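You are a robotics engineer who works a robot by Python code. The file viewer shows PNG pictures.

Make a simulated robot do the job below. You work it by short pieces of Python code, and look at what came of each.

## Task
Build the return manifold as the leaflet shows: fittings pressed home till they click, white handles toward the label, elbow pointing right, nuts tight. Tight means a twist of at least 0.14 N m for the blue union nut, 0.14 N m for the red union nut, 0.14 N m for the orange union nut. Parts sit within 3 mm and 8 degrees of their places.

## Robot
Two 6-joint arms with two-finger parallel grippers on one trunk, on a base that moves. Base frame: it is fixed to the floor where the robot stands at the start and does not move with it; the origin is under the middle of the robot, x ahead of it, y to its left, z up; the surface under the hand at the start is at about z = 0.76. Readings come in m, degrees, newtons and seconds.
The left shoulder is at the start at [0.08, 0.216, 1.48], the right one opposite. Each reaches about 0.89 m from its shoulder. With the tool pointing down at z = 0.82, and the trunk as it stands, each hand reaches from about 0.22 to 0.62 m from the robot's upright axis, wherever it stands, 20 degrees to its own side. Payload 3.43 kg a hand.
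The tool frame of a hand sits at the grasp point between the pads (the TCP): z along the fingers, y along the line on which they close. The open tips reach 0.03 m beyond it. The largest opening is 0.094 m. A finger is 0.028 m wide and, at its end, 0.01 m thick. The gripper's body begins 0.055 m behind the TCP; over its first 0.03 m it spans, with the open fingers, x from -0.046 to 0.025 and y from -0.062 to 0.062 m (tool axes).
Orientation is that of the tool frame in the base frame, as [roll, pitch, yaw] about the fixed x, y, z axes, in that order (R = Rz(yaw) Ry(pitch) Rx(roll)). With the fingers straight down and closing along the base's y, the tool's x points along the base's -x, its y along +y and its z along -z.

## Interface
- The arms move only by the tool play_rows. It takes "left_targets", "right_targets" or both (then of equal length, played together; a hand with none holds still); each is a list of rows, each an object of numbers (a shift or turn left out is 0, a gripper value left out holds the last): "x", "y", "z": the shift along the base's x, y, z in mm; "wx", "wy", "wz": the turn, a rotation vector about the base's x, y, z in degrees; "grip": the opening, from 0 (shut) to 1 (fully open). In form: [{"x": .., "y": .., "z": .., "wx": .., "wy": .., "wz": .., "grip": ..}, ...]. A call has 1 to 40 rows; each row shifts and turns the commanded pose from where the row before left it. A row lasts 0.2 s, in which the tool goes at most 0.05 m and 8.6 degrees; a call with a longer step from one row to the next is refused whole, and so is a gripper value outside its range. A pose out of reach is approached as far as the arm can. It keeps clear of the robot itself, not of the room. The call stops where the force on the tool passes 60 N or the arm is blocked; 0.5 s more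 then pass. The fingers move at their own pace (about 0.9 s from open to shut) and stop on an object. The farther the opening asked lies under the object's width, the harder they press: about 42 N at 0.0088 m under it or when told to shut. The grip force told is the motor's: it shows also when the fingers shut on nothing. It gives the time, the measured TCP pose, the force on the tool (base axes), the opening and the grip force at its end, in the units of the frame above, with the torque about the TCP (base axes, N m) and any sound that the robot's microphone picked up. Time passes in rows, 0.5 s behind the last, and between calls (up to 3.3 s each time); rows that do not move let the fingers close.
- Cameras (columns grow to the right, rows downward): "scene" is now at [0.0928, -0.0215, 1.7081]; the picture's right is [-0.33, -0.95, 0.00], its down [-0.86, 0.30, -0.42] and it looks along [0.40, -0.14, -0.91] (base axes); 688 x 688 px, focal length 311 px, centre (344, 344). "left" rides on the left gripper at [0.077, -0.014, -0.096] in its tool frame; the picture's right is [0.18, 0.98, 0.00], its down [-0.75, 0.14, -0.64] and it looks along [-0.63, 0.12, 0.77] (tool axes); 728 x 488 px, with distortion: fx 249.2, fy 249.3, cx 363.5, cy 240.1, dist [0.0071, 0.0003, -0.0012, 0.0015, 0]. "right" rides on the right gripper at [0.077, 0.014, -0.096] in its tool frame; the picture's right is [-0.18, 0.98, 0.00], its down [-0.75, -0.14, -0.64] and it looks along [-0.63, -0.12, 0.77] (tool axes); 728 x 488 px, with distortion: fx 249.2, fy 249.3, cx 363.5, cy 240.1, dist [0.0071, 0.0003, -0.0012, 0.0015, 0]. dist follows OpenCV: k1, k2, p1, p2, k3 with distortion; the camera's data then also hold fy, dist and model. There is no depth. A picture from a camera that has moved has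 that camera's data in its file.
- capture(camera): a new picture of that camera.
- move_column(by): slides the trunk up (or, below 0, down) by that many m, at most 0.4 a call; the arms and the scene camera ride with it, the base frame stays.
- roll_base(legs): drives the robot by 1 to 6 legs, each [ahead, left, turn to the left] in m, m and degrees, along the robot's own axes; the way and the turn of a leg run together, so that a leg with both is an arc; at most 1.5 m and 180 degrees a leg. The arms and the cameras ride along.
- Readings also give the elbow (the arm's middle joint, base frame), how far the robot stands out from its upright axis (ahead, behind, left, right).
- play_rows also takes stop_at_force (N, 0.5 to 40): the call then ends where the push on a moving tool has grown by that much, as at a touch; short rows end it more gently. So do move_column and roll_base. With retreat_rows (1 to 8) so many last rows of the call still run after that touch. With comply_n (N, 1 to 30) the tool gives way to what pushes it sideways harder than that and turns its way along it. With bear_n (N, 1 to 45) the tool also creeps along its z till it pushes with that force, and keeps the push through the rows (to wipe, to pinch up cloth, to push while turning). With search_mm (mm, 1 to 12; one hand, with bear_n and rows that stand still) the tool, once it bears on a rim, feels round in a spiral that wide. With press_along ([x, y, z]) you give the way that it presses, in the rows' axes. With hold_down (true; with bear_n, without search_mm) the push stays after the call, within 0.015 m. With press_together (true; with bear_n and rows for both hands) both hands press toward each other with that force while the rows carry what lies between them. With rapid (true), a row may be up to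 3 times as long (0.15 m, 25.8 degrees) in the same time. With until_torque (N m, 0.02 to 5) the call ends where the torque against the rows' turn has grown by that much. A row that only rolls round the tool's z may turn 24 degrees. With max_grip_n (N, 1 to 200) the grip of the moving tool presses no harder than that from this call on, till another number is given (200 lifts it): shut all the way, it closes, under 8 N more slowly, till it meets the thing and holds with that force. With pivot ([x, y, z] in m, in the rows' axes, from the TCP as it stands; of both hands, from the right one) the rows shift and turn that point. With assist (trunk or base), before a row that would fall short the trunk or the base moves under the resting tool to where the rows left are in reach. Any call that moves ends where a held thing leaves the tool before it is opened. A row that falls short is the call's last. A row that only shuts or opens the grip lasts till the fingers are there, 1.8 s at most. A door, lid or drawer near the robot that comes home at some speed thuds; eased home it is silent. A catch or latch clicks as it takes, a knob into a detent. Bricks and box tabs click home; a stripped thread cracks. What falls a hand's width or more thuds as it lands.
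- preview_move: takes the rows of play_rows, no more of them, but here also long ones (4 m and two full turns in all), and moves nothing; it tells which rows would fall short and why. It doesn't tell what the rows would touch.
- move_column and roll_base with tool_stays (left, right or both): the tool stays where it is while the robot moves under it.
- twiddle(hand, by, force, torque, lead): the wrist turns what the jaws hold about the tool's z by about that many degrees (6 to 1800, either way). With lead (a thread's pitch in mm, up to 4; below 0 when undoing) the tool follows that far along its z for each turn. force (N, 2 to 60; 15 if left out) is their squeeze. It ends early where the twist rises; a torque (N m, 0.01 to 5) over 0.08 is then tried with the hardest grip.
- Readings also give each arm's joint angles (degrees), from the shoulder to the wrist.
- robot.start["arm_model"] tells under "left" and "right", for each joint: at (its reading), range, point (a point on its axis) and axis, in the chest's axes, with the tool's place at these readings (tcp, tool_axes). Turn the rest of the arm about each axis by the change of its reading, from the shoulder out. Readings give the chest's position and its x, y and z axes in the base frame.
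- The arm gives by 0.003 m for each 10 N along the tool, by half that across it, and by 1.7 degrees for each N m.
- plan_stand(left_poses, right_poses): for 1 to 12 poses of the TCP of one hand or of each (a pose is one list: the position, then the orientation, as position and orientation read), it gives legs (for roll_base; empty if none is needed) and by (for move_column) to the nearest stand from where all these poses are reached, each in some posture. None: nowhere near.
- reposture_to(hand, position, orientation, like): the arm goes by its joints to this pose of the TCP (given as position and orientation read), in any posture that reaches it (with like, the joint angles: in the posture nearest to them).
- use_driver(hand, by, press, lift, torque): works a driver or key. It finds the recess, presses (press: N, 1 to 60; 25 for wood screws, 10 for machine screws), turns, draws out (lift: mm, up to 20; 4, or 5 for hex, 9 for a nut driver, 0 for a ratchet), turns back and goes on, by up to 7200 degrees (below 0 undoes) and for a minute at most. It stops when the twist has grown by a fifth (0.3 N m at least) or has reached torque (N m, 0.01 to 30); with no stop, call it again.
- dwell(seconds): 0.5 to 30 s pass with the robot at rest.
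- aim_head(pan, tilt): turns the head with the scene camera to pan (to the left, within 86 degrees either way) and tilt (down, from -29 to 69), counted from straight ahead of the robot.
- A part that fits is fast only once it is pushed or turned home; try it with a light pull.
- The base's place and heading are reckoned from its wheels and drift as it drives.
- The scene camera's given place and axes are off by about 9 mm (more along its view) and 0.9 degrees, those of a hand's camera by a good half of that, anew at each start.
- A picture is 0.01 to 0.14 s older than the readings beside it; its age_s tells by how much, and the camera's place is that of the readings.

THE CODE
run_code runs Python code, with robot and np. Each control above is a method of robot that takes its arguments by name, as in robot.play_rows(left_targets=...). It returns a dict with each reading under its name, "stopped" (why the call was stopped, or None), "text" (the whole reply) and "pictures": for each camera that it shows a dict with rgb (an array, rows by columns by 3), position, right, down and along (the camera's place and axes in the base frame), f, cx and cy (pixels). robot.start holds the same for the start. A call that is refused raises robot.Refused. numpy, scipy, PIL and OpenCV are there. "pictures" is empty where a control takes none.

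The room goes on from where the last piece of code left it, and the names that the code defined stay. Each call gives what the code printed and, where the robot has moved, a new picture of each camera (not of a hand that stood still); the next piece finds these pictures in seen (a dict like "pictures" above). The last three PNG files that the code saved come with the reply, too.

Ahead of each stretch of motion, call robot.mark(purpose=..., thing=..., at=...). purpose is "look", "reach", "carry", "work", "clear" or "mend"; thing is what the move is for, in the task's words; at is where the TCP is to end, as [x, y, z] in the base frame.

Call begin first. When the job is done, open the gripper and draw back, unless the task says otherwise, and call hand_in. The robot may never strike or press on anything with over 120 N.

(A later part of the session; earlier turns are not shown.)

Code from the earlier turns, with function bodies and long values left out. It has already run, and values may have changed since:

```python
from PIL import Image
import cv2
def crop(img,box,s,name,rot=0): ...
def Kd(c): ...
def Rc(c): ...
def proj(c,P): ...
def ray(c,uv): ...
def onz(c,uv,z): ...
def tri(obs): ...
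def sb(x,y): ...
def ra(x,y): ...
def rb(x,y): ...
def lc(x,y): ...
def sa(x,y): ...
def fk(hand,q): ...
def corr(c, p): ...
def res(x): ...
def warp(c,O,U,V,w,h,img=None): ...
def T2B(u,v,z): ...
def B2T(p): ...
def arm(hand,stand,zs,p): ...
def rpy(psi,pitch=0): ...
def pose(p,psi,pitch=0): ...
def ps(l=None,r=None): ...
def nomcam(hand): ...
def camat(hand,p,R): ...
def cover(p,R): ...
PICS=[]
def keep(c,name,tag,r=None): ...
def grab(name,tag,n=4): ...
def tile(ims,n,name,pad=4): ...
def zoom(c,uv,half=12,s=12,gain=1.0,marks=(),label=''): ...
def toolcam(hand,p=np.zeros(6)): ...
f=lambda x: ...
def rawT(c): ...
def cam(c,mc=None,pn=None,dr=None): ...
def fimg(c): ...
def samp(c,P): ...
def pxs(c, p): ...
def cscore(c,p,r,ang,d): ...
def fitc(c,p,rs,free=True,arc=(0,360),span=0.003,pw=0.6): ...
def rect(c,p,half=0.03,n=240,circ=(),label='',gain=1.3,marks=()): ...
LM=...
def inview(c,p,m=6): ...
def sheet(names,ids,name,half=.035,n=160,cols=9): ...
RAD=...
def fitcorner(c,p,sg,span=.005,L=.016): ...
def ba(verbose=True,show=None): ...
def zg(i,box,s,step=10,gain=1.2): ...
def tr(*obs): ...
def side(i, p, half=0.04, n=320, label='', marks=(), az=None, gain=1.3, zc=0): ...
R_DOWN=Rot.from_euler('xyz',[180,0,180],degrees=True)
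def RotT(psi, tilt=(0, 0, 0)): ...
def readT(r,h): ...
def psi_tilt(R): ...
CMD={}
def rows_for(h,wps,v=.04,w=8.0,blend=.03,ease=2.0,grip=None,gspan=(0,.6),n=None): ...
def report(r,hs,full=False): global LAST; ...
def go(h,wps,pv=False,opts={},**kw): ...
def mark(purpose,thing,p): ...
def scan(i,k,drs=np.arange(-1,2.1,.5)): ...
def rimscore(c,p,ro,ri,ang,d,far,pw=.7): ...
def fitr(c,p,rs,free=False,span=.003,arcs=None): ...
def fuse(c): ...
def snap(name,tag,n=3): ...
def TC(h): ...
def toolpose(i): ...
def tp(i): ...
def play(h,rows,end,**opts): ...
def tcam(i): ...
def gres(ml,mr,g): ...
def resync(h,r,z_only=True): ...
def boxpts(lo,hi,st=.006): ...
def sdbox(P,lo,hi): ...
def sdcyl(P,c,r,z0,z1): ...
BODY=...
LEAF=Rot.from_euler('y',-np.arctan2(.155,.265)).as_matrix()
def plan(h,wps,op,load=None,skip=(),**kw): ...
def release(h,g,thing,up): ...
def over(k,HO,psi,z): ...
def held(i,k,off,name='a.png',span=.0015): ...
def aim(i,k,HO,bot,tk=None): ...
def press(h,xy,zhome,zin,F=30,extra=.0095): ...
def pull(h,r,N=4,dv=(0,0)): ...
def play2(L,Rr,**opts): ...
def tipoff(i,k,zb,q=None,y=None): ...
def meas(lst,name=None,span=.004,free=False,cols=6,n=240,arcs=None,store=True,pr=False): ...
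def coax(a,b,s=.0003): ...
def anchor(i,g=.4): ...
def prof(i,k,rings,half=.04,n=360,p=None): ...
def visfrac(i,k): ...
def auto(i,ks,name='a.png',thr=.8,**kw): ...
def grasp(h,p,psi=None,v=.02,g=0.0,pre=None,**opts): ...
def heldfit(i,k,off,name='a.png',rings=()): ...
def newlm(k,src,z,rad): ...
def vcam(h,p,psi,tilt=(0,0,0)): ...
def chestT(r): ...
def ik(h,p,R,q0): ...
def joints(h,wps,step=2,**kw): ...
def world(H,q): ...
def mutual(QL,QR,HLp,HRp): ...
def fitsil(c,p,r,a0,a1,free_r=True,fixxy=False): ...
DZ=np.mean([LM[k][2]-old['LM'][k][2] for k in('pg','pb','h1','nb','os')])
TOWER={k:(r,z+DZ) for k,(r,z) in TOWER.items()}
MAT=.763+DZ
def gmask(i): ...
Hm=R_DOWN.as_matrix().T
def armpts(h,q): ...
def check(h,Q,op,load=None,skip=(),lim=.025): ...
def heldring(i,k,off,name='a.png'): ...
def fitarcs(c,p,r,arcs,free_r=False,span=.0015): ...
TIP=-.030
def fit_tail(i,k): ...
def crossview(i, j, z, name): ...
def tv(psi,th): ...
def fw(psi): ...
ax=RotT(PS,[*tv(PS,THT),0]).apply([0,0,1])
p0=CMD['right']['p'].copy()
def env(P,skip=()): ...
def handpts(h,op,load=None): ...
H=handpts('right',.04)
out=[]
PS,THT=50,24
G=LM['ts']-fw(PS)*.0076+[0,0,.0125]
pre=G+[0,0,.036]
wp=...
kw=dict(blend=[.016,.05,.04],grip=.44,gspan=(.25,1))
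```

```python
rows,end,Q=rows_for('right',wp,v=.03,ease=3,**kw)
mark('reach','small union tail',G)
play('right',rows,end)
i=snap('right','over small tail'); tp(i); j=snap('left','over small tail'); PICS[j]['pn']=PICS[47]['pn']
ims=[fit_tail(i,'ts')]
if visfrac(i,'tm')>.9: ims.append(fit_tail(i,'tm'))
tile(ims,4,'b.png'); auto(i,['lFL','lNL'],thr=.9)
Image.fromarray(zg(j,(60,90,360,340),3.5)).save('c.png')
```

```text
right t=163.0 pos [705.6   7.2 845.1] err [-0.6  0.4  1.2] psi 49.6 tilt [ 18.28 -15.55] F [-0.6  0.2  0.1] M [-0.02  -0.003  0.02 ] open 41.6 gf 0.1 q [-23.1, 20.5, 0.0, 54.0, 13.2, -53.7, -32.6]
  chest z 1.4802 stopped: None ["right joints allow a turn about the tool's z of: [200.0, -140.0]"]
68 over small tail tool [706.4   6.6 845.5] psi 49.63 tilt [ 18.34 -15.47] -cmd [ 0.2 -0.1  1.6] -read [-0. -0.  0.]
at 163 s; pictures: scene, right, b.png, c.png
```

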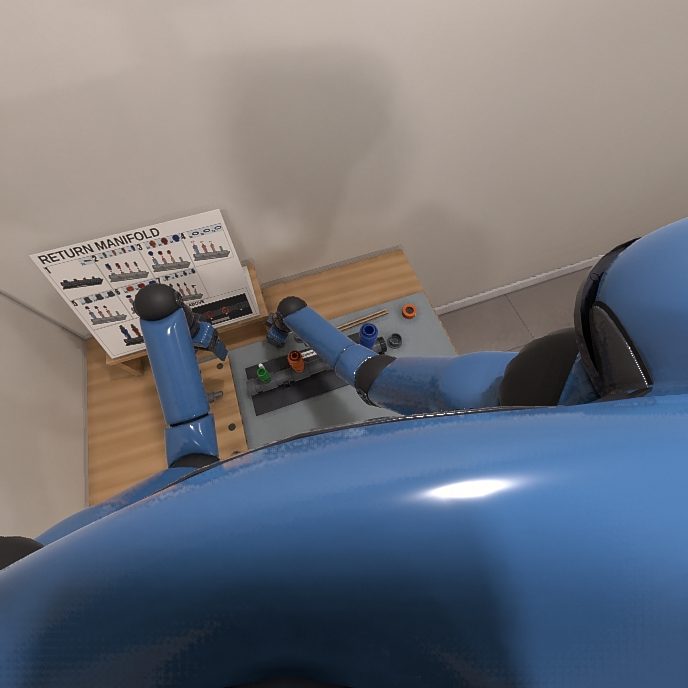

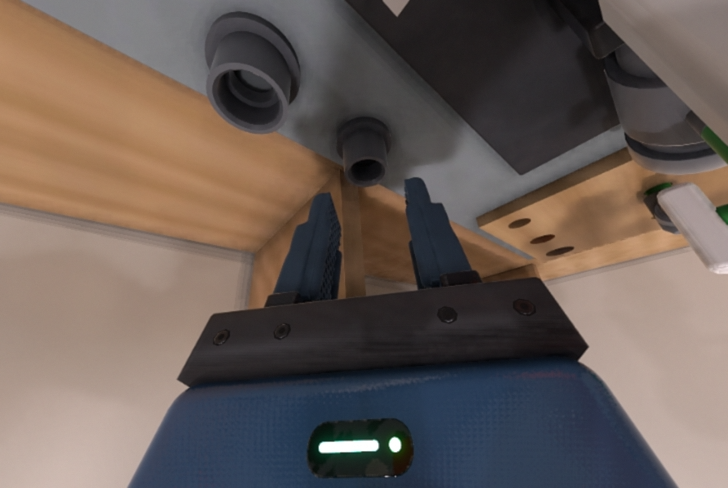

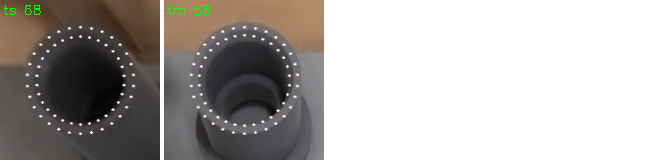

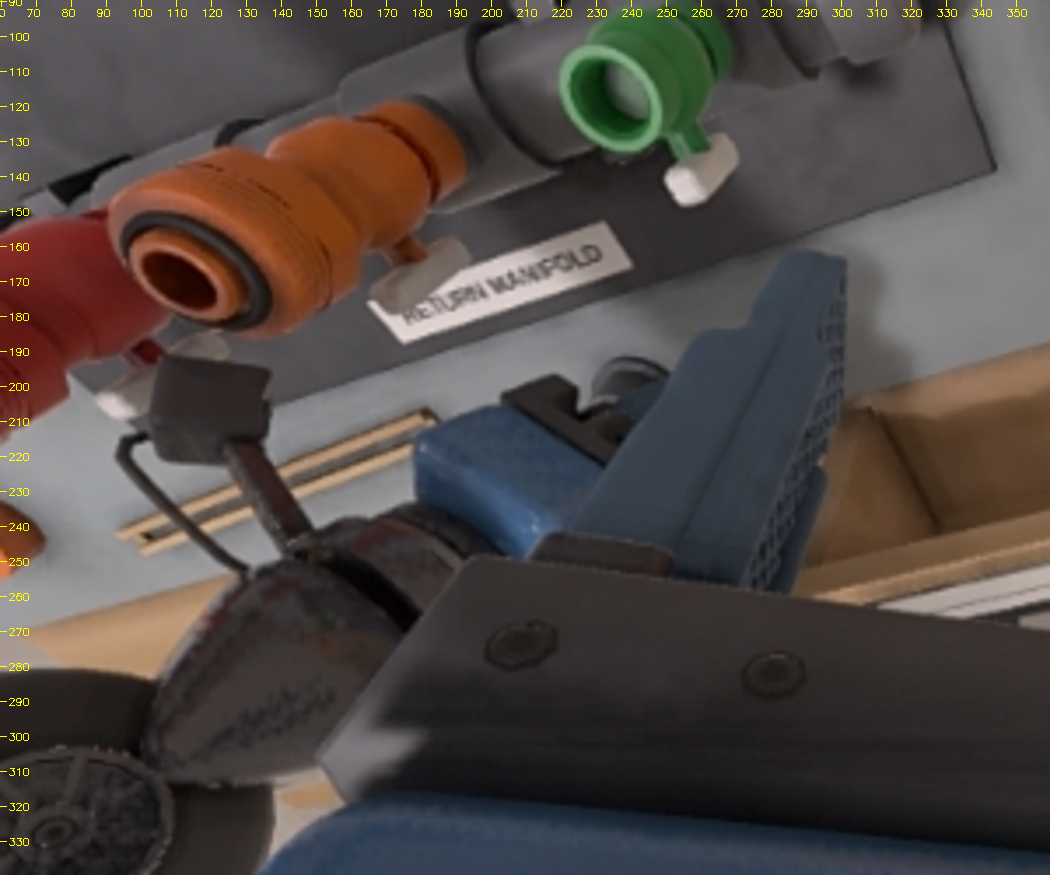

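```python
ba(show=['ts','tm']); tp(i); anchor(i)
G=LM['ts']-fw(PS)*.0076+[0,0,.0125]
rows,end,Q=rows_for('right',[(G,PS+.3,tv(PS,THT))],v=.005,ease=1)
r=play('right',rows,end,stop_at_force=5)
assert r['stopped'] is None
r=robot.play_rows(right_targets=[{'grip':0.0}],max_grip_n=20); CMD['right']['g']=0; report(r,['right'])
i=snap('right','small tail gripped'); fit_tail(i,'tm') if visfrac(i,'tm')>.8 else None
ba(False); p=tp(i); R=toolpose(i)[1]
def heldv(i,k,R0,p0,P,rings,name='a.png'):
    # camera of picture i, put at the grasp pose (p0,R0): the held part stands where it stood
    t=TC(PICS[i]['name']); c=dict(t); c['position']=p0+R0@t['position']; c['right'],c['down'],c['along']=Rc(t)@R0.T; c['rgb']=PICS[i]['rgb']; c['id']=i; c['name']=PICS[i]['name']; return c
c=cam(i); w=fw(PS)
qn,_=fitarcs(c,LM['ts'],.0134,[(PS-50,PS+50)]); qf,rf=fitarcs(c,LM['ts']-[0,0,.0245],.0183,[(PS+140,PS+220)]); print((qn-LM['ts'])@w*1000,(qf-LM['ts'])@w*1000)
tile([prof(i,'ts',[(13.4,0),(11,0),(13.4,-24.5),(18.3,-24.5),(18.3,-28)],.03,520)],2,'a.png')
GP_,GR_=p.copy(),R.copy()
```

```text
chi2 154 / 646 drift [ 2.2   1.74 -0.2 ]
left [-0.45  0.13 -0.19  4.41  6.12 -8.01] [0.04 0.03 0.02 0.12 0.35 0.37]
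right [-0.08 -0.17 -0.09 -3.38 -0.48 -4.6 ] [0.05 0.04 0.03 0.15 0.35 0.37]
scene [-0.94  0.27  0.18  6.43  1.12 -4.17] [0.19 0.16 0.08 2.67 3.14 1.09]
ts [711.2  12.5 795.3] [0.2 0.3 0.6] | tm [706.9 -59.4 795.3] [0.3 0.3 0.6]

bad [(2, 'cFL', [-0.9, -0.3]), (49, 'wg', [-1.3, 0.4])]
68 over small tail tool [706.3   6.6 845.7] psi 49.65 tilt [ 18.35 -15.47] -cmd [ 0.1 -0.1  1.9] -read [-0.1  0.   0.3]
right t=165.2 pos [706.4   7.1 807.1] err [ 0.1  0.4 -0.7] psi 50.3 tilt [ 18.4  -15.41] F [0.5 0.4 0. ] M [-0.007 -0.021  0.02 ] open 41.6 gf 0.0 q [-23.2, 25.2, 0.0, 38.8, 15.4, -43.3, -36.4]
  chest z 1.4802 stopped: None ["right joints allow a turn about the tool's z of: [210.0, -130.0]"]
right t=166.7 pos [706.3   6.8 806.8] err [ 0.1  0.1 -1. ] psi 50.3 tilt [ 18.4  -15.41] F [ 0.7 -1.4  1.4] M [-0.01  -0.002  0.   ] open 27.5 gf 17.0 q [-23.2, 25.2, 0.0, 38.7, 15.4, -43.2, -36.4]
  chest z 1.4802 stopped: None ["right joints allow a turn about the tool's z of: [210.0, -130.0]"]
70 small tail gripped tool [705.5   6.9 807.5] psi 50.23 tilt [ 18.41 -15.48] -cmd [-0.8  0.3 -0.4] -read [-0.4  0.2 -0.4]
0.16044417537679678 -2.9954409685716086
at 167 s; pictures: scene, right, a.png
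```

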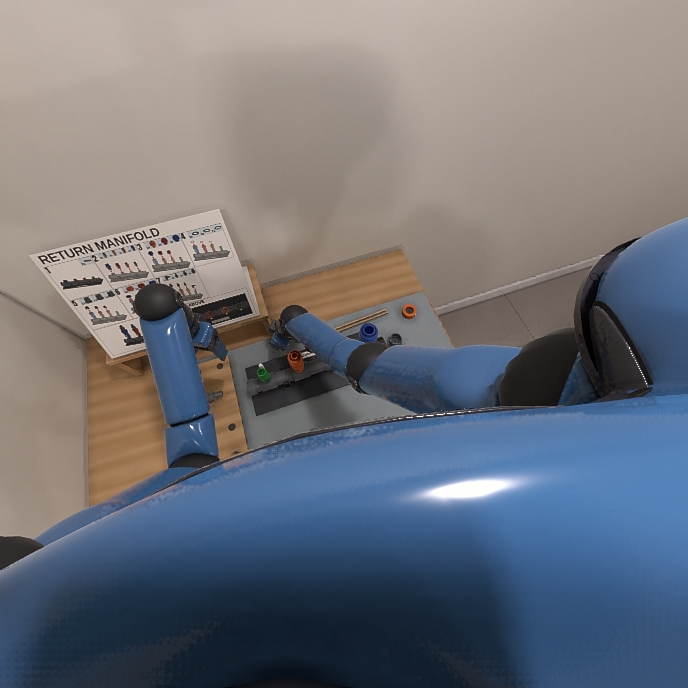

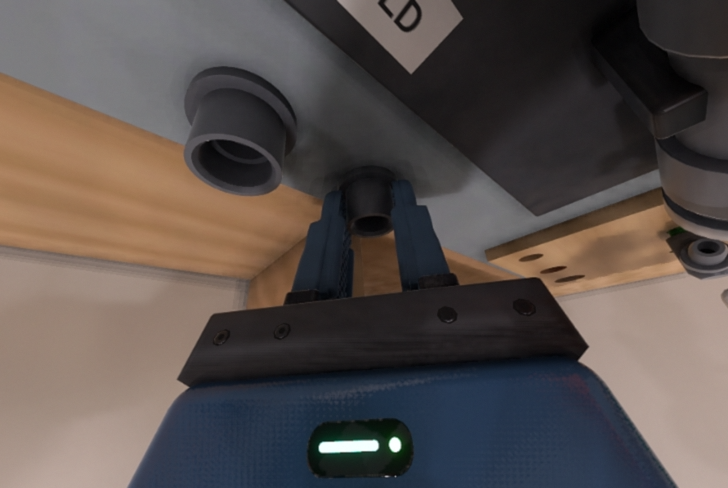

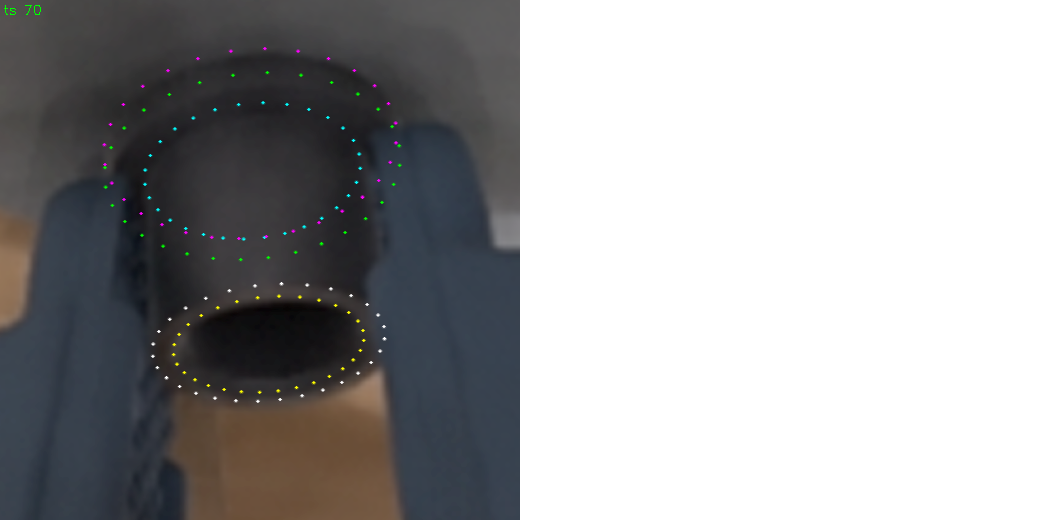

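```python
anchor(i); ig=i; del BODY['ts']
def loadpts(p,R,P,r,z0,z1):
    a=np.radians(np.arange(0,360,20)); W=np.vstack([np.c_[P[0]+r*np.cos(a),P[1]+r*np.sin(a),0*a+z] for z in np.linspace(z0,z1,4)]); return (W-p)@(R@Hm)
HT=(GR_@Hm).T@(np.r_[LM['ts'][:2],MAT]-GP_); HT[1]=-.0002; print(HT*1000)
def tcp_for(P,HT,psi,tilt=(0,0)): return np.array(P)-(RotT(psi,[*tilt,0]).as_matrix()@Hm)@HT
T0=tv(PS,THT); hov=tcp_for(LM['uo2']+[0,0,.006],HT,PS+.3,T0); p0=CMD['right']['p'].copy()
wp=[(p0+[0,0,.10],PS+.3,T0),(p0+[-.015,-.008,.19],PS+.3,T0),(hov+[.01,.003,.018],PS+.3,T0),(hov,PS+.3,T0)]
rows,end=plan('right',wp,.028,load=loadpts(GP_,GR_,LM['ts'],.0185,MAT,MAT+.004),blend=[.04,.035,.015],v=.032)
```

```text
[ -9.1078  -0.2    -39.7921]
12 rows: every row is in reach
clear: table 0@0, po 7@12, ledge 9@4, pipe 13@0, legs 14@0, tm 15@0, pr 16@2.5
  forearm: po 36, other arm 109
at 167 s; pictures: scene
```

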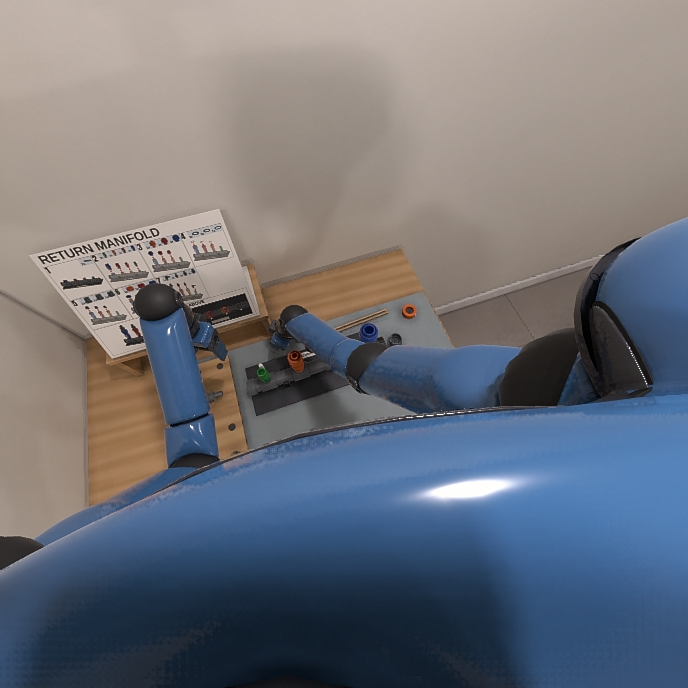

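```python
import inspect
mark('carry','small union tail',hov-[0,0,.009]); r=play('right',rows,end)
i=snap('right','ts hover'); j=snap('left','ts hover L'); PICS[j]['pn']=PICS[47]['pn']
print(i,j)
tile([zg(i,(264,100,464,300),3.5),zg(j,(364,0,728,364),2)],2,'a.png')
```

```text
right t=169.5 pos [573.8 -31.3 979.6] err [-0.4  0.8  0.4] psi 50.3 tilt [ 18.4  -15.41] F [-0.1 -0.  -0.4] M [0.   0.   0.05] open 27.5 gf 17.5 q [-26.1, -5.1, 0.0, 110.9, 9.5, -83.7, -23.4]
  chest z 1.4802 stopped: None ["right joints allow a turn about the tool's z of: [190.0, -140.0]"]
71 72
at 169 s; pictures: scene, right, a.png
```

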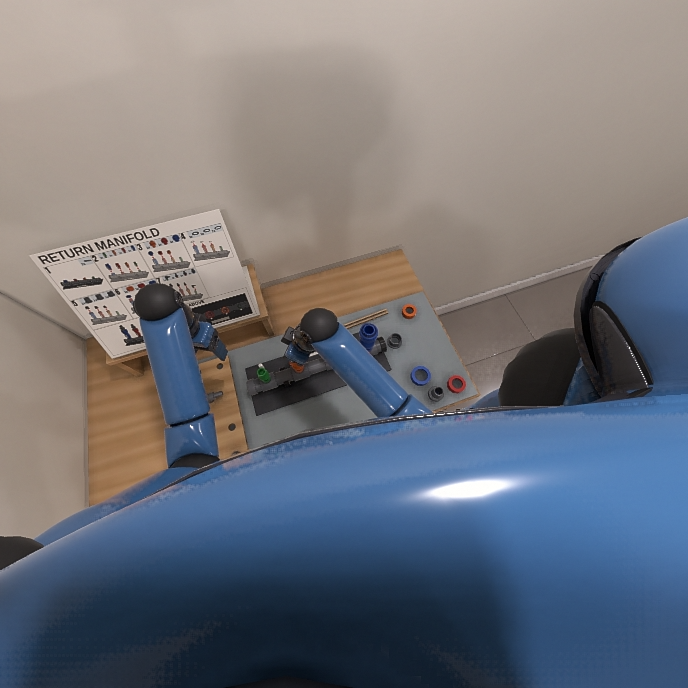

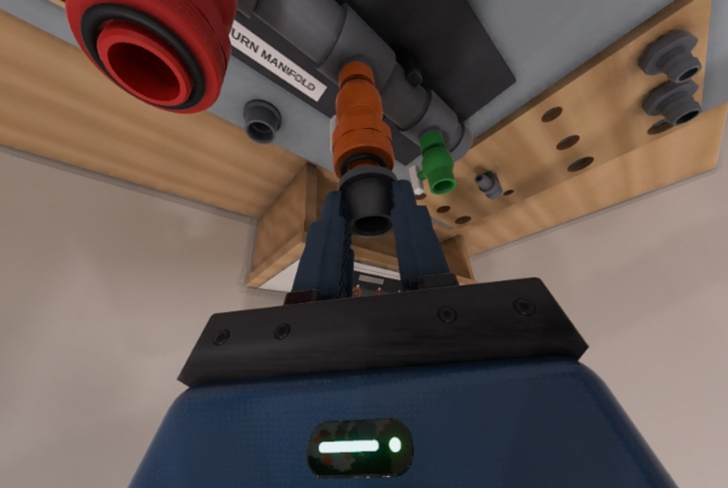

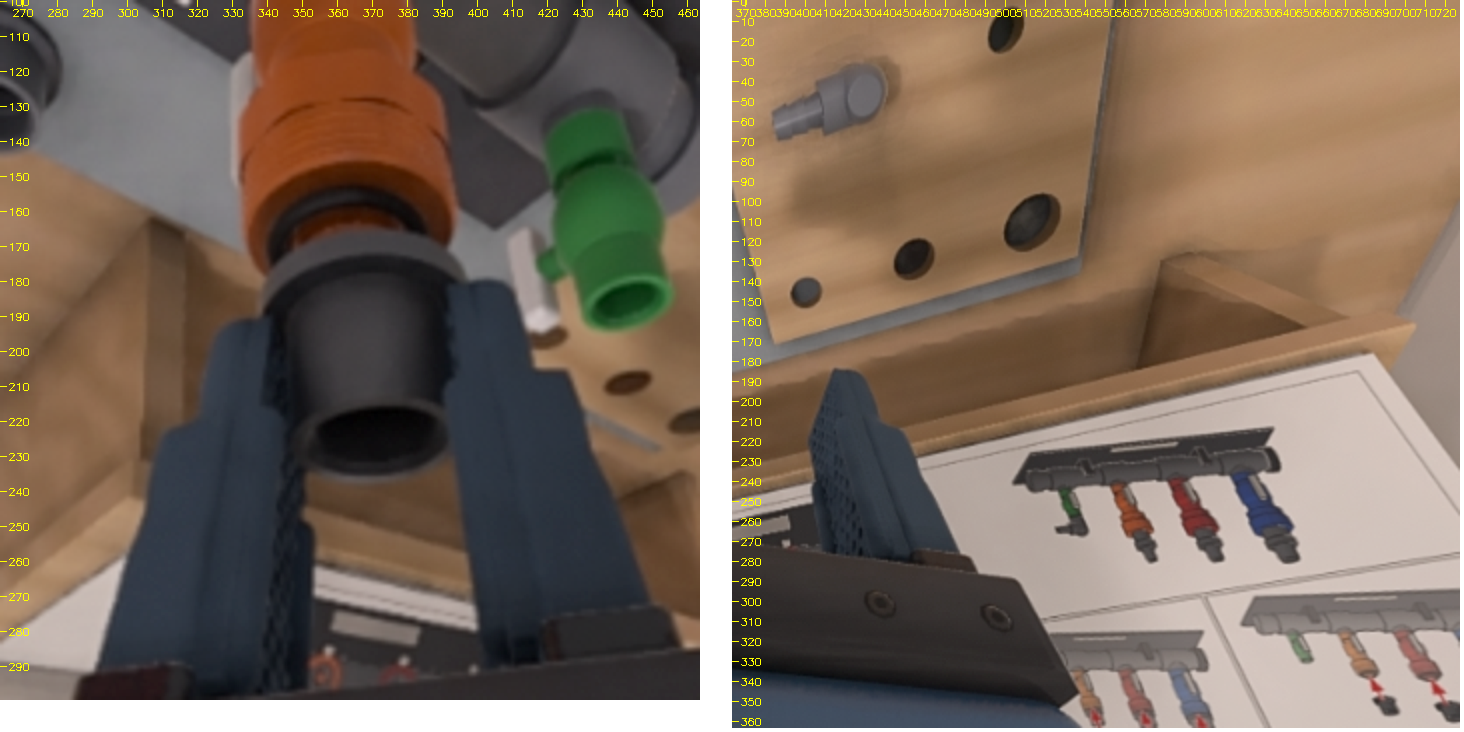

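```python
print(list(LM.keys())); print({k:RAD[k] for k in RAD})
auto(i,['wg','ur2','tm','bo','br'],'b.png'); ba(verbose=False)
p,R=toolpose(i); Rh=R@R_DOWN.as_matrix().T; B=p+Rh@HT; print('bottom',B*1000,'target',LM['uo2']*1000,(LM['uo2']-B)*1000)
def circ3(c,P,r,ax=(0,0,1)):
    a=np.radians(np.arange(0,361,6.)); return proj(c,np.array(P)+r*np.c_[np.cos(a),np.sin(a),0*a])
import PIL.Image, PIL.ImageDraw
def overlay(i,circs,cen,half=45,s=8,gain=1.5):
    c=cam(i); uv=proj(c,np.array(cen))[0]; x0,y0=int(uv[0]-half),int(uv[1]-half)
    rgb=PICS[i]['rgb']; im=np.clip(cv2.warpAffine(rgb.astype(np.float32),np.array([[s,0,-(x0-.5)*s-.5],[0,s,-(y0-.5)*s-.5]],float),(2*half*s,2*half*s),flags=cv2.INTER_CUBIC)*gain,0,255).astype(np.uint8)
    for P,r,col in circs:
        q=(circ3(c,P,r)-[x0-.5,y0-.5])*s-.5
        for x,y in q: cv2.circle(im,(int(round(x)),int(round(y))),1,col,-1)
    return im
import cv2
U=LM['uo2']; Y=(255,255,0); Cc=(0,255,255)
circs=[(B,.0183,Y),(B+[0,0,.0035],.0183,Y),(B+[0,0,.028],.0134,Y),(U-[0,0,.007],.0185,Cc)]
tile([overlay(i,circs,B+[0,0,.005]),overlay(j,circs,B+[0,0,.005])],2,'a.png')
```

```text
['pg', 'po', 'pr', 'pb', 'vb', 'vr', 'vo', 'vg', 'uo', 'ur', 'ub', 'ts', 'tm', 'tl', 'no', 'nb', 'nr', 'bb', 'br', 'bo', 'os', 'om', 'ol', 'h1', 'h2', 'cFL', 'cFR', 'cNR', 'cNL', 'lFL', 'lFR', 'lNR', 'lNL', 'yFR', 'yFL', 'el', 'wg', 'wo', 'h3', 'h4', 'wr', 'wb', 'uo2', 'h5', 'ur2', 'ub2', 'ub_old']
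{'pg': array([0.0121, 0.0095]), 'po': array([0.0143, 0.0116]), 'pr': array([0.0169, 0.0142]), 'pb': array([0.0204, 0.0177]), 'vb': array([0.0204, 0.0177]), 'vr': array([0.0169, 0.0142]), 'vo': array([0.0143, 0.0116]), 'vg': array([0.0121, 0.0095]), 'uo': array([0.0096, 0.007 ]), 'ur': array([0.0122, 0.0096]), 'ub': array([0.0153, 0.0131]), 'ts': array([0.0134, 0.011 ]), 'tm': array([0.0159, 0.0135]), 'tl': array([0.0195, 0.0171]), 'no': array([0.0235, 0.014 ]), 'nb': array([0.0293, 0.02  ]), 'nr': array([0.0263, 0.0165]), 'bb': array([0.014 , 0.0113]), 'br': array([0.0103, 0.0081]), 'bo': array([0.0077, 0.0055]), 'os': array([0.015 , 0.0111]), 'om': array([0.0175, 0.0137]), 'ol': array([0.0211, 0.0173]), 'h1': array([0.0165]), 'h2': array([0.0165]), 'el': array([0.009]), 'wg': array([0.0121, 0.0095]), 'wo': array([0.0143, 0.0116]), 'h3': array([0.0107]), 'h4': array([0.013]), 'wr': array([0.0169, 0.0142]), 'wb': array([0.0204, 0.0177]), 'uo2': array([0.0096, 0.007 ]), 'h5': array([0.0107]), 'ur2': array([0.0122, 0.0096]), 'ub2': array([0.0157, 0.0131]), 'ub_old': array([0.0157, 0.0131])}
wg/71 [ 0.6 -0.1]; ur2/71 [ 0.5 -0.6]; tm/71 [ 0.8 -0. ]; bo/71 [-0.1  0.4]; br/71 [-0.1  0.6]
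bottom [578.6181 -25.4167 939.5737] target [579.4263 -26.2807 933.1555] [ 0.8082 -0.864  -6.4183]
at 169 s; pictures: b.png, a.png
```

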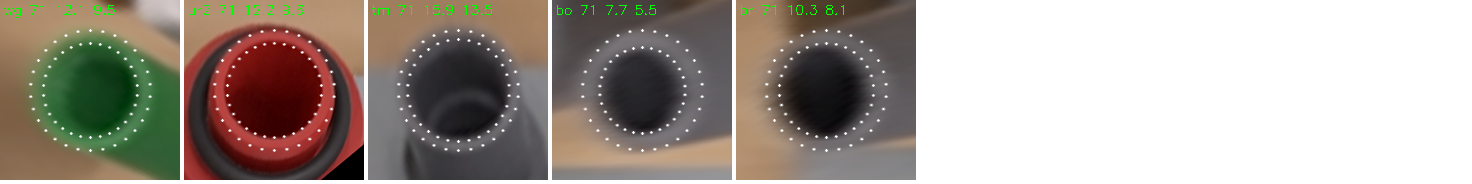

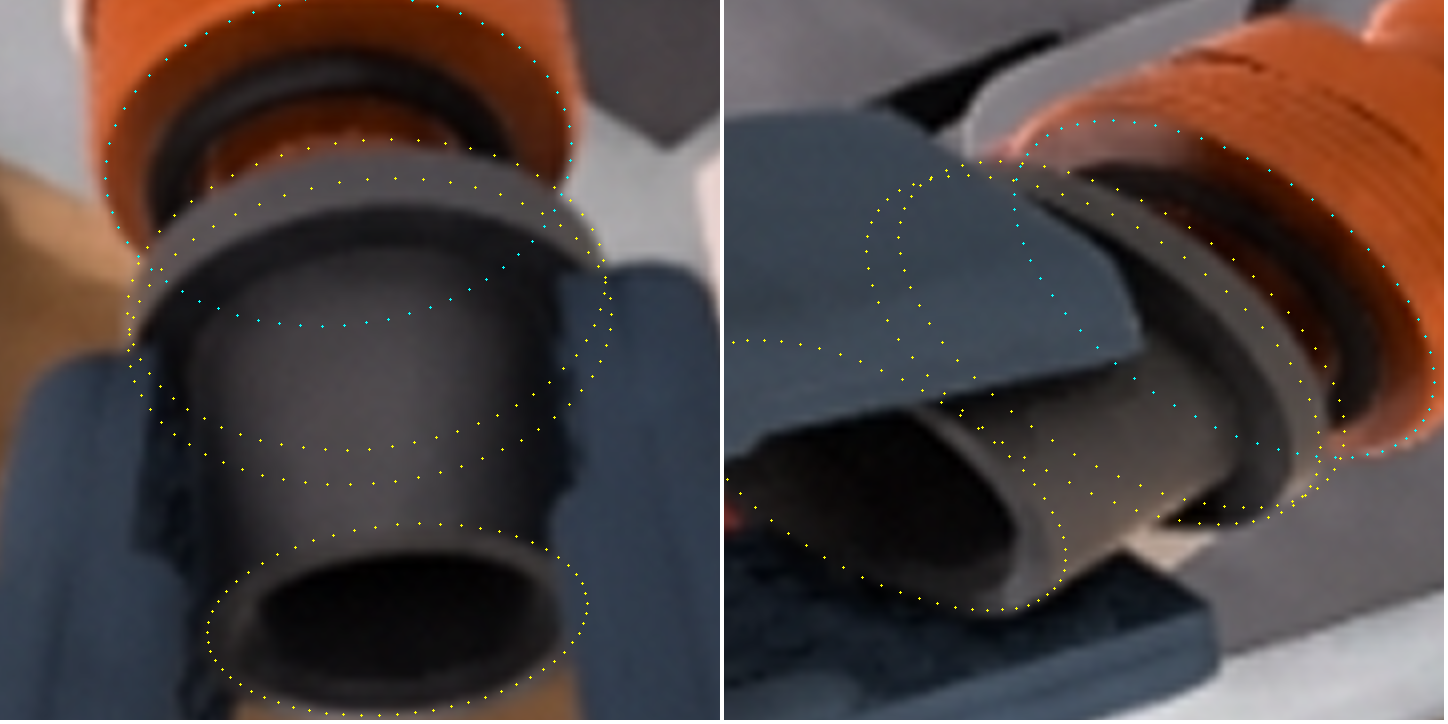

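```python
anchor(i,.4); d=LM['uo2']-B; tgt=p+[d[0],d[1],0]
print(tgt*1000, CMD['right']['p']*1000)
zs=p[2]+d[2]-.0033
mark('carry','small union tail',np.r_[tgt[:2],zs])
r=go('right',[(np.r_[tgt[:2],p[2]-.003],50.3,T0),(np.r_[tgt[:2],zs-.0015],50.3,T0)],v=.004,blend=.002,ease=1,opts=dict(stop_at_force=3))
print('zs',zs)
i2=snap('right','ts seated'); j2=snap('left','ts seated L'); PICS[j2]['pn']=PICS[47]['pn']
def tc(P,rf=.0176,rt=.0134): return [(P,rf,Y),(P+[0,0,.005],rf,Y),(P+[0,0,.028],rt,Y)]
S=U-[0,0,.0033]
tile([overlay(i2,tc(S)+[(U-[0,0,.007],.0185,Cc)],S+[0,0,.005]),overlay(j2,tc(S)+[(U-[0,0,.007],.0185,Cc)],S+[0,0,.005])],2,'a.png')
```

```text
[574.1701 -32.1852 979.6226] [573.8428 -31.7901 979.3956]
right t=170.7 pos [575.7 -32.8 968.7] err [ 1.6 -0.7  0.3] psi 50.3 tilt [ 18.47 -15.33] F [1.  0.3 0.6] M [-0.011  0.008  0.02 ] open 27.5 gf 16.8 q [-25.9, -5.1, 0.0, 109.0, 9.6, -81.9, -23.9]
  chest z 1.4802 stopped: None ["right joints allow a turn about the tool's z of: [190.0, -140.0]"]
zs 0.9699043409783028
at 171 s; pictures: scene, right, a.png
```

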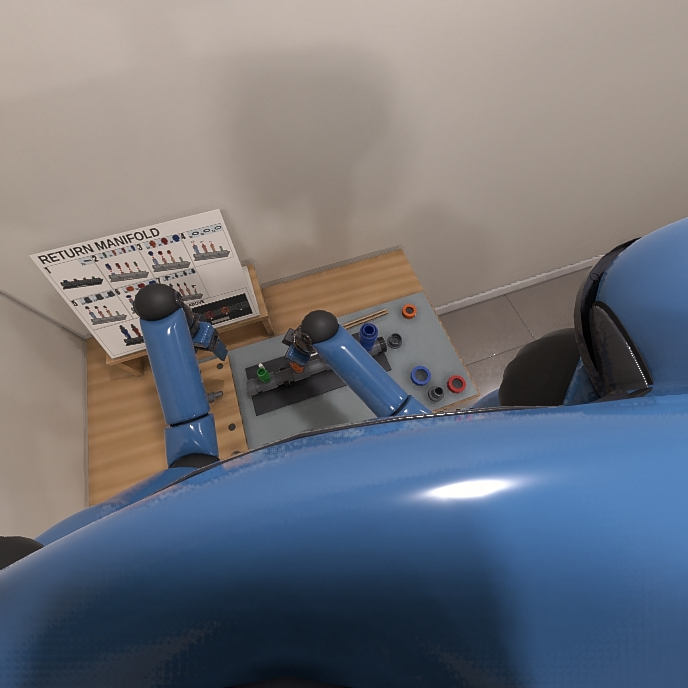

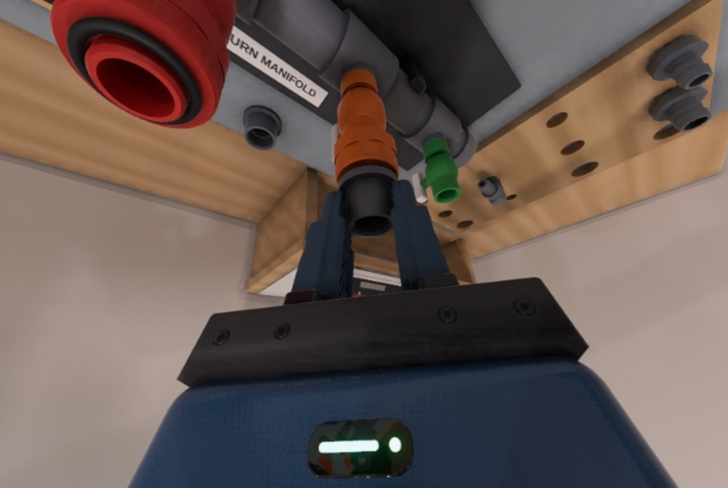

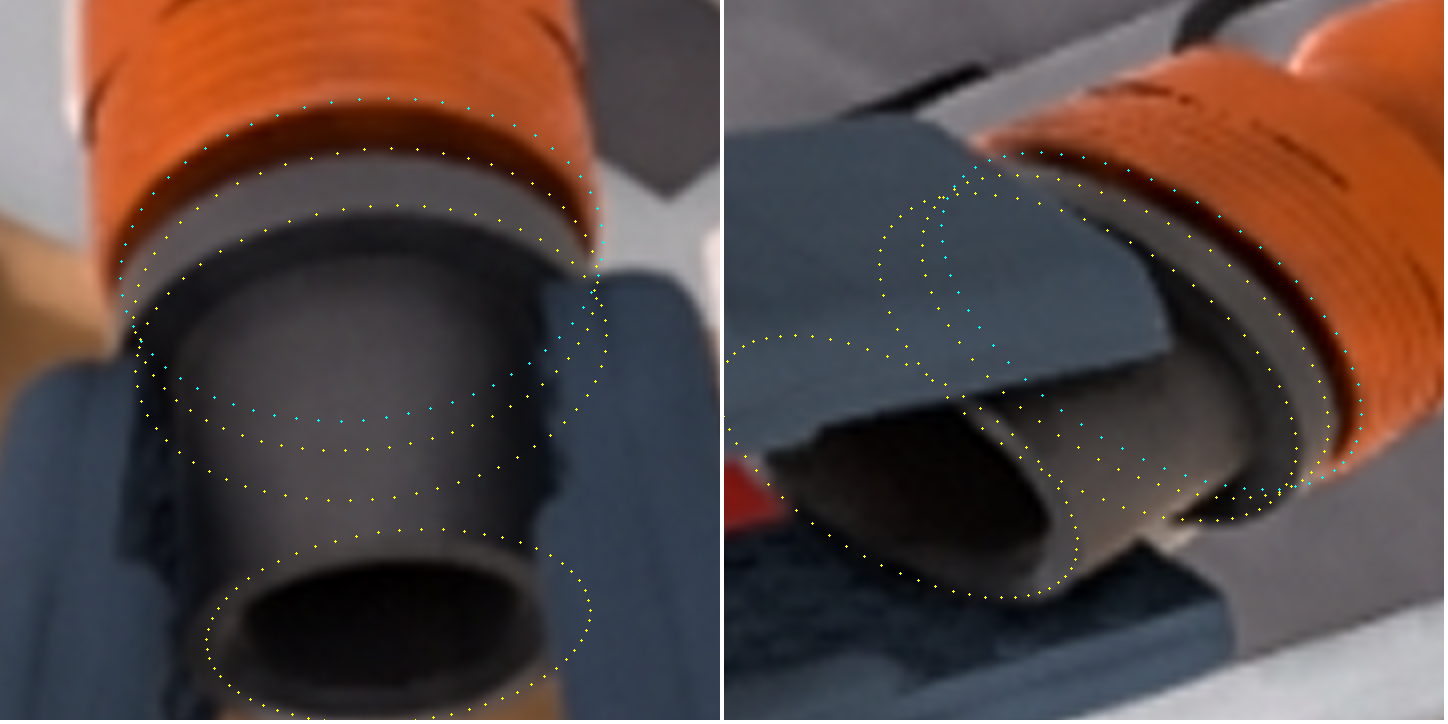

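```python
auto(i2,['wg','ur2','tm','bo','br'],'b.png'); ba(verbose=False)
p2,R2=toolpose(i2); B2=p2+R2@R_DOWN.as_matrix().T@HT; print(p2*1000,(B2-U)*1000)
tile([overlay(i2,tc(S)+[(U-[0,0,.007],.0185,Cc)],S+[0,0,.005],gain=2),overlay(j2,[],S+[0,0,.005],gain=2)],2,'a.png')
print(r['text'])
```

```text
wg/73 [ 1.3 -0.1]; ur2/73 [ 1.2 -0.5]; tm/73 [1.6 0.1]; bo/73 [0.6 0.3]; br/73 [0.6 0.5]
[575.0113 -31.9    968.8497] [ 0.8166  0.2998 -4.3557]
clock: 170.7
left_position: [0.6474, 0.0679, 1.0201]
left_orientation: [-179.9, -0.3, 143.0]
left_force: [-0.9, -0.5, 0.0]
left_ft_torque: [0.03, -0.01, -0.01]
left_opening: 0.0654
left_grip_force: 0.1
left_joint angles: [-3.7, 9.1, 0.0, 105.3, -0.1, -114.6, -24.4]
left_elbow: [0.3515, 0.1356, 1.1298]
right_position: [0.5635, -0.1225, 0.9687]
right_orientation: [-180.0, 24.0, -138.7]
right_force: [1.0, 0.1, 0.6]
right_ft_torque: [-0.01, 0.01, 0.02]
right_opening: 0.0275
right_grip_force: 16.8
right_joint angles: [-25.9, -5.1, 0.0, 109.0, 9.6, -81.9, -23.9]
right_elbow: [0.1963, -0.2698, 1.1162]
right joints allow a turn about the tool's z of: [190.0, -140.0]
trunk travel left (down, up): [-0.811, 0.029]
robot x, y, heading: [0.1491, -0.045, -9.2]
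stands out: [0.525, 0.366, 0.352, 0.359]
chest position: [0.1473, -0.0434, 1.4802]
chest axes: [[0.9874, -0.1582, -0.0001], [0.1582, 0.9874, 0.0], [0.0001, 0.0, 1.0]]
head pan, tilt: [-19.0, 65.1]
at 171 s; pictures: b.png, a.png
```

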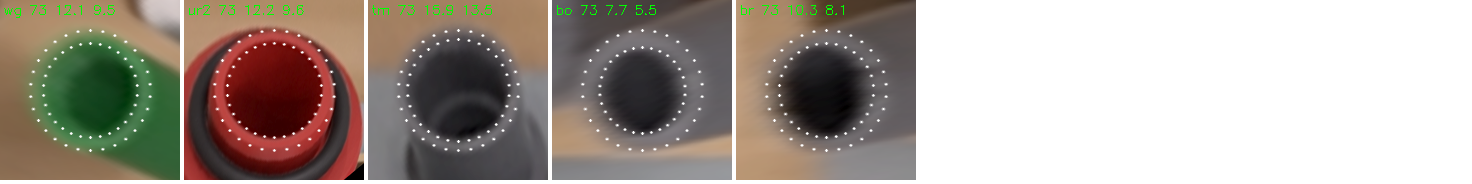

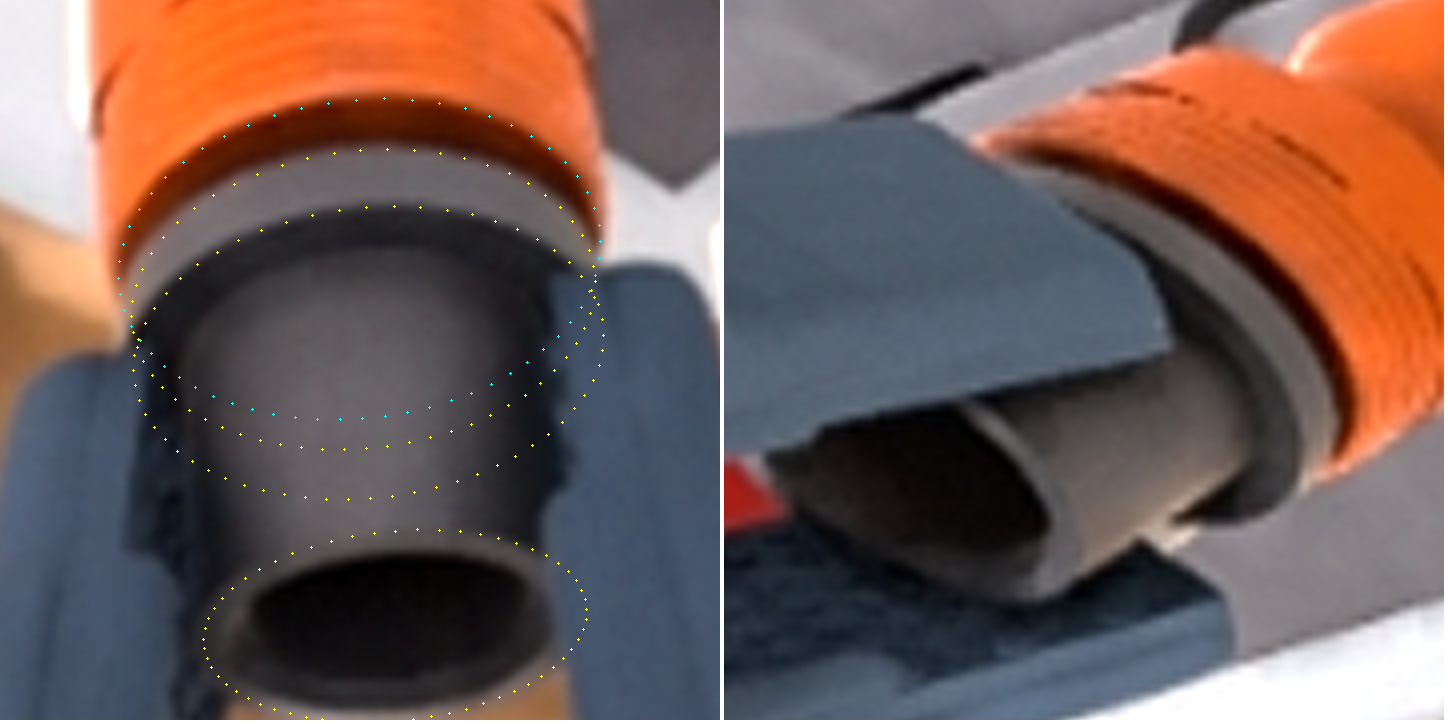

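```python
TOWER['po']=(.0205,.9585)
tmh=np.r_[LM['tm'][:2],.850]
print(LM['tm'])
p0=CMD['right']['p'].copy()
for psi_,tl_ in [(90,(0,0,0)),(90,tv(0,8)),(70,(0,0,0))]:
    print(psi_,tl_)
    rows,end=plan('right',[(p0+[0,0,.035],50.3,T0),(np.r_[.690,-.058,1.0],psi_,tl_),(tmh,psi_,tl_),(tmh-[0,0,.045],psi_,tl_)],.05,skip=('tm',))
```

```text
[ 0.7069 -0.0594  0.7957]
90 (0, 0, 0)
13 rows: right hand would fall short: row 13 (row 13: the arm is stretched; short by 0.009 m and 0.0 degrees; the last pose is in reach with the trunk moved by -0.1 m; with assist the robot looks for a place from which the rows are in reach)
clear: po -1@1.5, table 8@13
  forearm: po 68, other arm 117
90 (np.float64(0.0), np.float64(-8.0))
13 rows: every row is in reach
clear: po -1@1.5, table 3@13
  forearm: po 44, other arm 111
70 (0, 0, 0)
11 rows: right hand would fall short: row 11 (row 11: the arm is stretched; short by 0.009 m and 0.0 degrees; the last pose is in reach with the trunk moved by -0.1 m; with assist the robot looks for a place from which the rows are in reach)
clear: po -1@1.5, table 8@11
  forearm: po 68, other arm 117
at 171 s; pictures: scene
```

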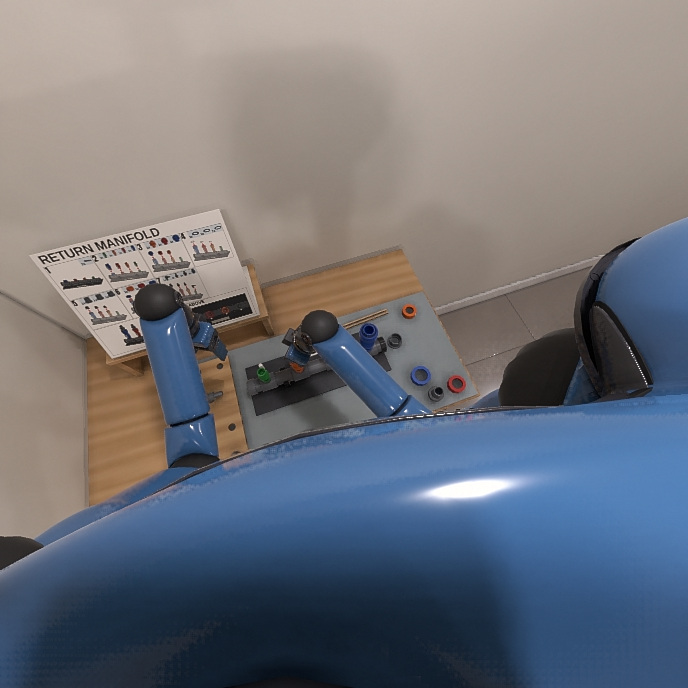

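```python
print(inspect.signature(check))
def grasp_tcp(P,psi,th,zlow):
    # TCP so that the finger's centre line passes the part axis at mid overlap and the lowest tip corner is at zlow
    R=RotT(psi,tv(psi,th)).as_matrix()@Hm if False else None
    t=np.radians(th); f=np.array([np.cos(np.radians(psi)),np.sin(np.radians(psi)),0])
    z=zlow+.030*np.cos(t)+.014*np.sin(t)
    back=.00185+ (z-(zlow+.012))*np.tan(t)*-1
    return np.r_[np.array(P[:2])+f[:2]*back,z]
for psi_,th in [(50,8),(50,12),(40,8),(60,12)]:
    tl_=tv(psi_,th); G=grasp_tcp(LM['tm'],psi_,th,MAT+.0075); print(psi_,th,G*1000)
    rows,end=plan('right',[(p0+[0,0,.04],50.3,T0),(np.r_[.690,-.058,1.0],psi_,tl_),(G+[0,0,.045],psi_,tl_),(G,psi_,tl_)],.05,skip=('tm',),blend=.015)
```

```text
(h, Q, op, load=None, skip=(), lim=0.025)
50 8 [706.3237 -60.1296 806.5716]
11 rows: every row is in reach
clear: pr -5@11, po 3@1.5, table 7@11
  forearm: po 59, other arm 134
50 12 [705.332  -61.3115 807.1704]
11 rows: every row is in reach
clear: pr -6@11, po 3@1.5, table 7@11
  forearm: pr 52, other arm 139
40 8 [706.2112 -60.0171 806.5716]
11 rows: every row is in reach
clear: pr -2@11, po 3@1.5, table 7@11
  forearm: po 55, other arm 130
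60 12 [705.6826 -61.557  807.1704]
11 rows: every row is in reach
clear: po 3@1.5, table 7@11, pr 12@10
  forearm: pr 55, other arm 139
at 171 s; pictures: scene
```

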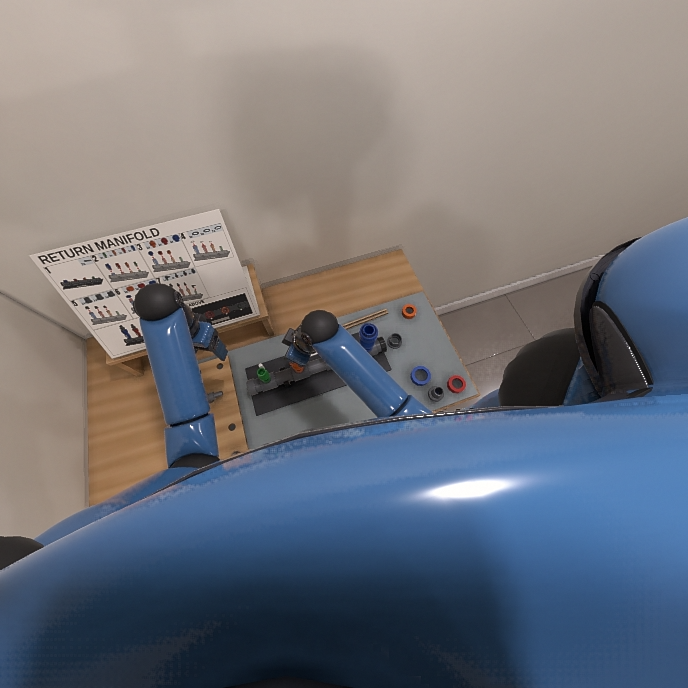

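```python
for psi_,th in [(68,10),(72,12),(75,14),(80,16)]:
    tl_=tv(psi_,th); G=grasp_tcp(LM['tm'],psi_,th,MAT+.0075); print(psi_,th,G*1000)
    rows,end=plan('right',[(p0+[0,0,.045],50.3,T0),(np.r_[.700,-.060,1.0],psi_,tl_),(G+[0,0,.045],psi_,tl_),(G,psi_,tl_)],.05,skip=('tm',),blend=.015)
```

```text
68 10 [706.2838 -60.981  806.8905]
11 rows: every row is in reach
clear: po 4@0, table 7@11
  forearm: pr 62, other arm 138
72 12 [706.1515 -61.7658 807.1704]
11 rows: every row is in reach
clear: po 4@0, table 7@11
  forearm: pr 60, other arm 138
75 14 [706.0664 -62.5796 807.411 ]
12 rows: every row is in reach
clear: po 4@0, table 7@12
  forearm: pr 58, other arm 139
80 16 [706.2009 -63.4532 807.612 ]
12 rows: every row is in reach
clear: po 4@0, table 7@12
  forearm: pr 59, other arm 139
at 171 s; pictures: scene
```

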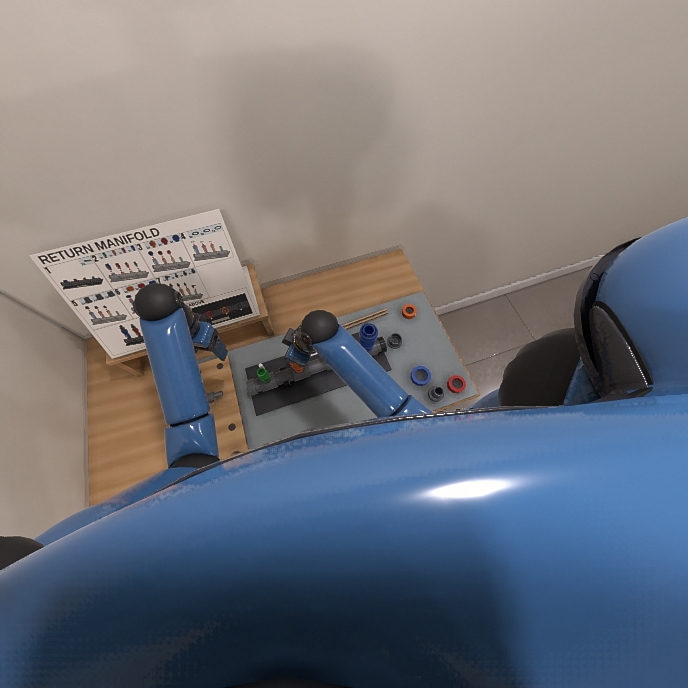

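```python
PS=70; T1=tv(PS,12); G=grasp_tcp(LM['tm'],PS,12,MAT+.0075)
release('right',.53,'small union tail',p0+[0,0,.045])
rows,end=plan('right',[(p0+[0,0,.047],50.3,T0),(np.r_[.700,-.060,1.0],PS,T1),(G+[0,0,.042],PS,T1)],.05,blend=.015)
mark('reach','middle union tail',G); r=play('right',rows,end)
i=snap('right','tm pre'); j=snap('left','ts placed L'); PICS[j]['pn']=PICS[47]['pn']
im=fit_tail(i,'tm'); ba(verbose=False); print(LM['tm']*1000); tile([im,overlay(j,tc(S)+[(U-[0,0,.007],.0185,Cc)],S+[0,0,.008],gain=2)],2,'a.png')
```

```text
right t=171.5 pos [573.7 -31.4 968.2] err [-0.5  0.7 -0.2] psi 50.3 tilt [ 18.4  -15.41] F [-0.2  0.4  0.6] M [-0.01  -0.002  0.   ] open 49.4 gf 0.0 q [-26.0, -5.3, 0.0, 109.1, 9.6, -81.8, -23.8]
  chest z 1.4802 stopped: None ["right joints allow a turn about the tool's z of: [190.0, -140.0]"]
10 rows: every row is in reach
clear: po 4@0, tm 22@10
  forearm: pr 87, other arm 138
right t=174.0 pos [707.7 -61.5 849.9] err [1.7 0.2 0.7] psi 70.0 tilt [11.5  -4.08] F [-0.1 -0.3  0.6] M [-0.03  -0.005  0.01 ] open 49.4 gf 0.0 q [-16.3, 23.7, 0.0, 52.4, 10.4, -69.3, -56.9]
  chest z 1.4802 stopped: None ["right joints allow a turn about the tool's z of: [230.0, -110.0]"]
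[706.9359 -59.4138 795.703 ]
at 174 s; pictures: scene, right, a.png
```

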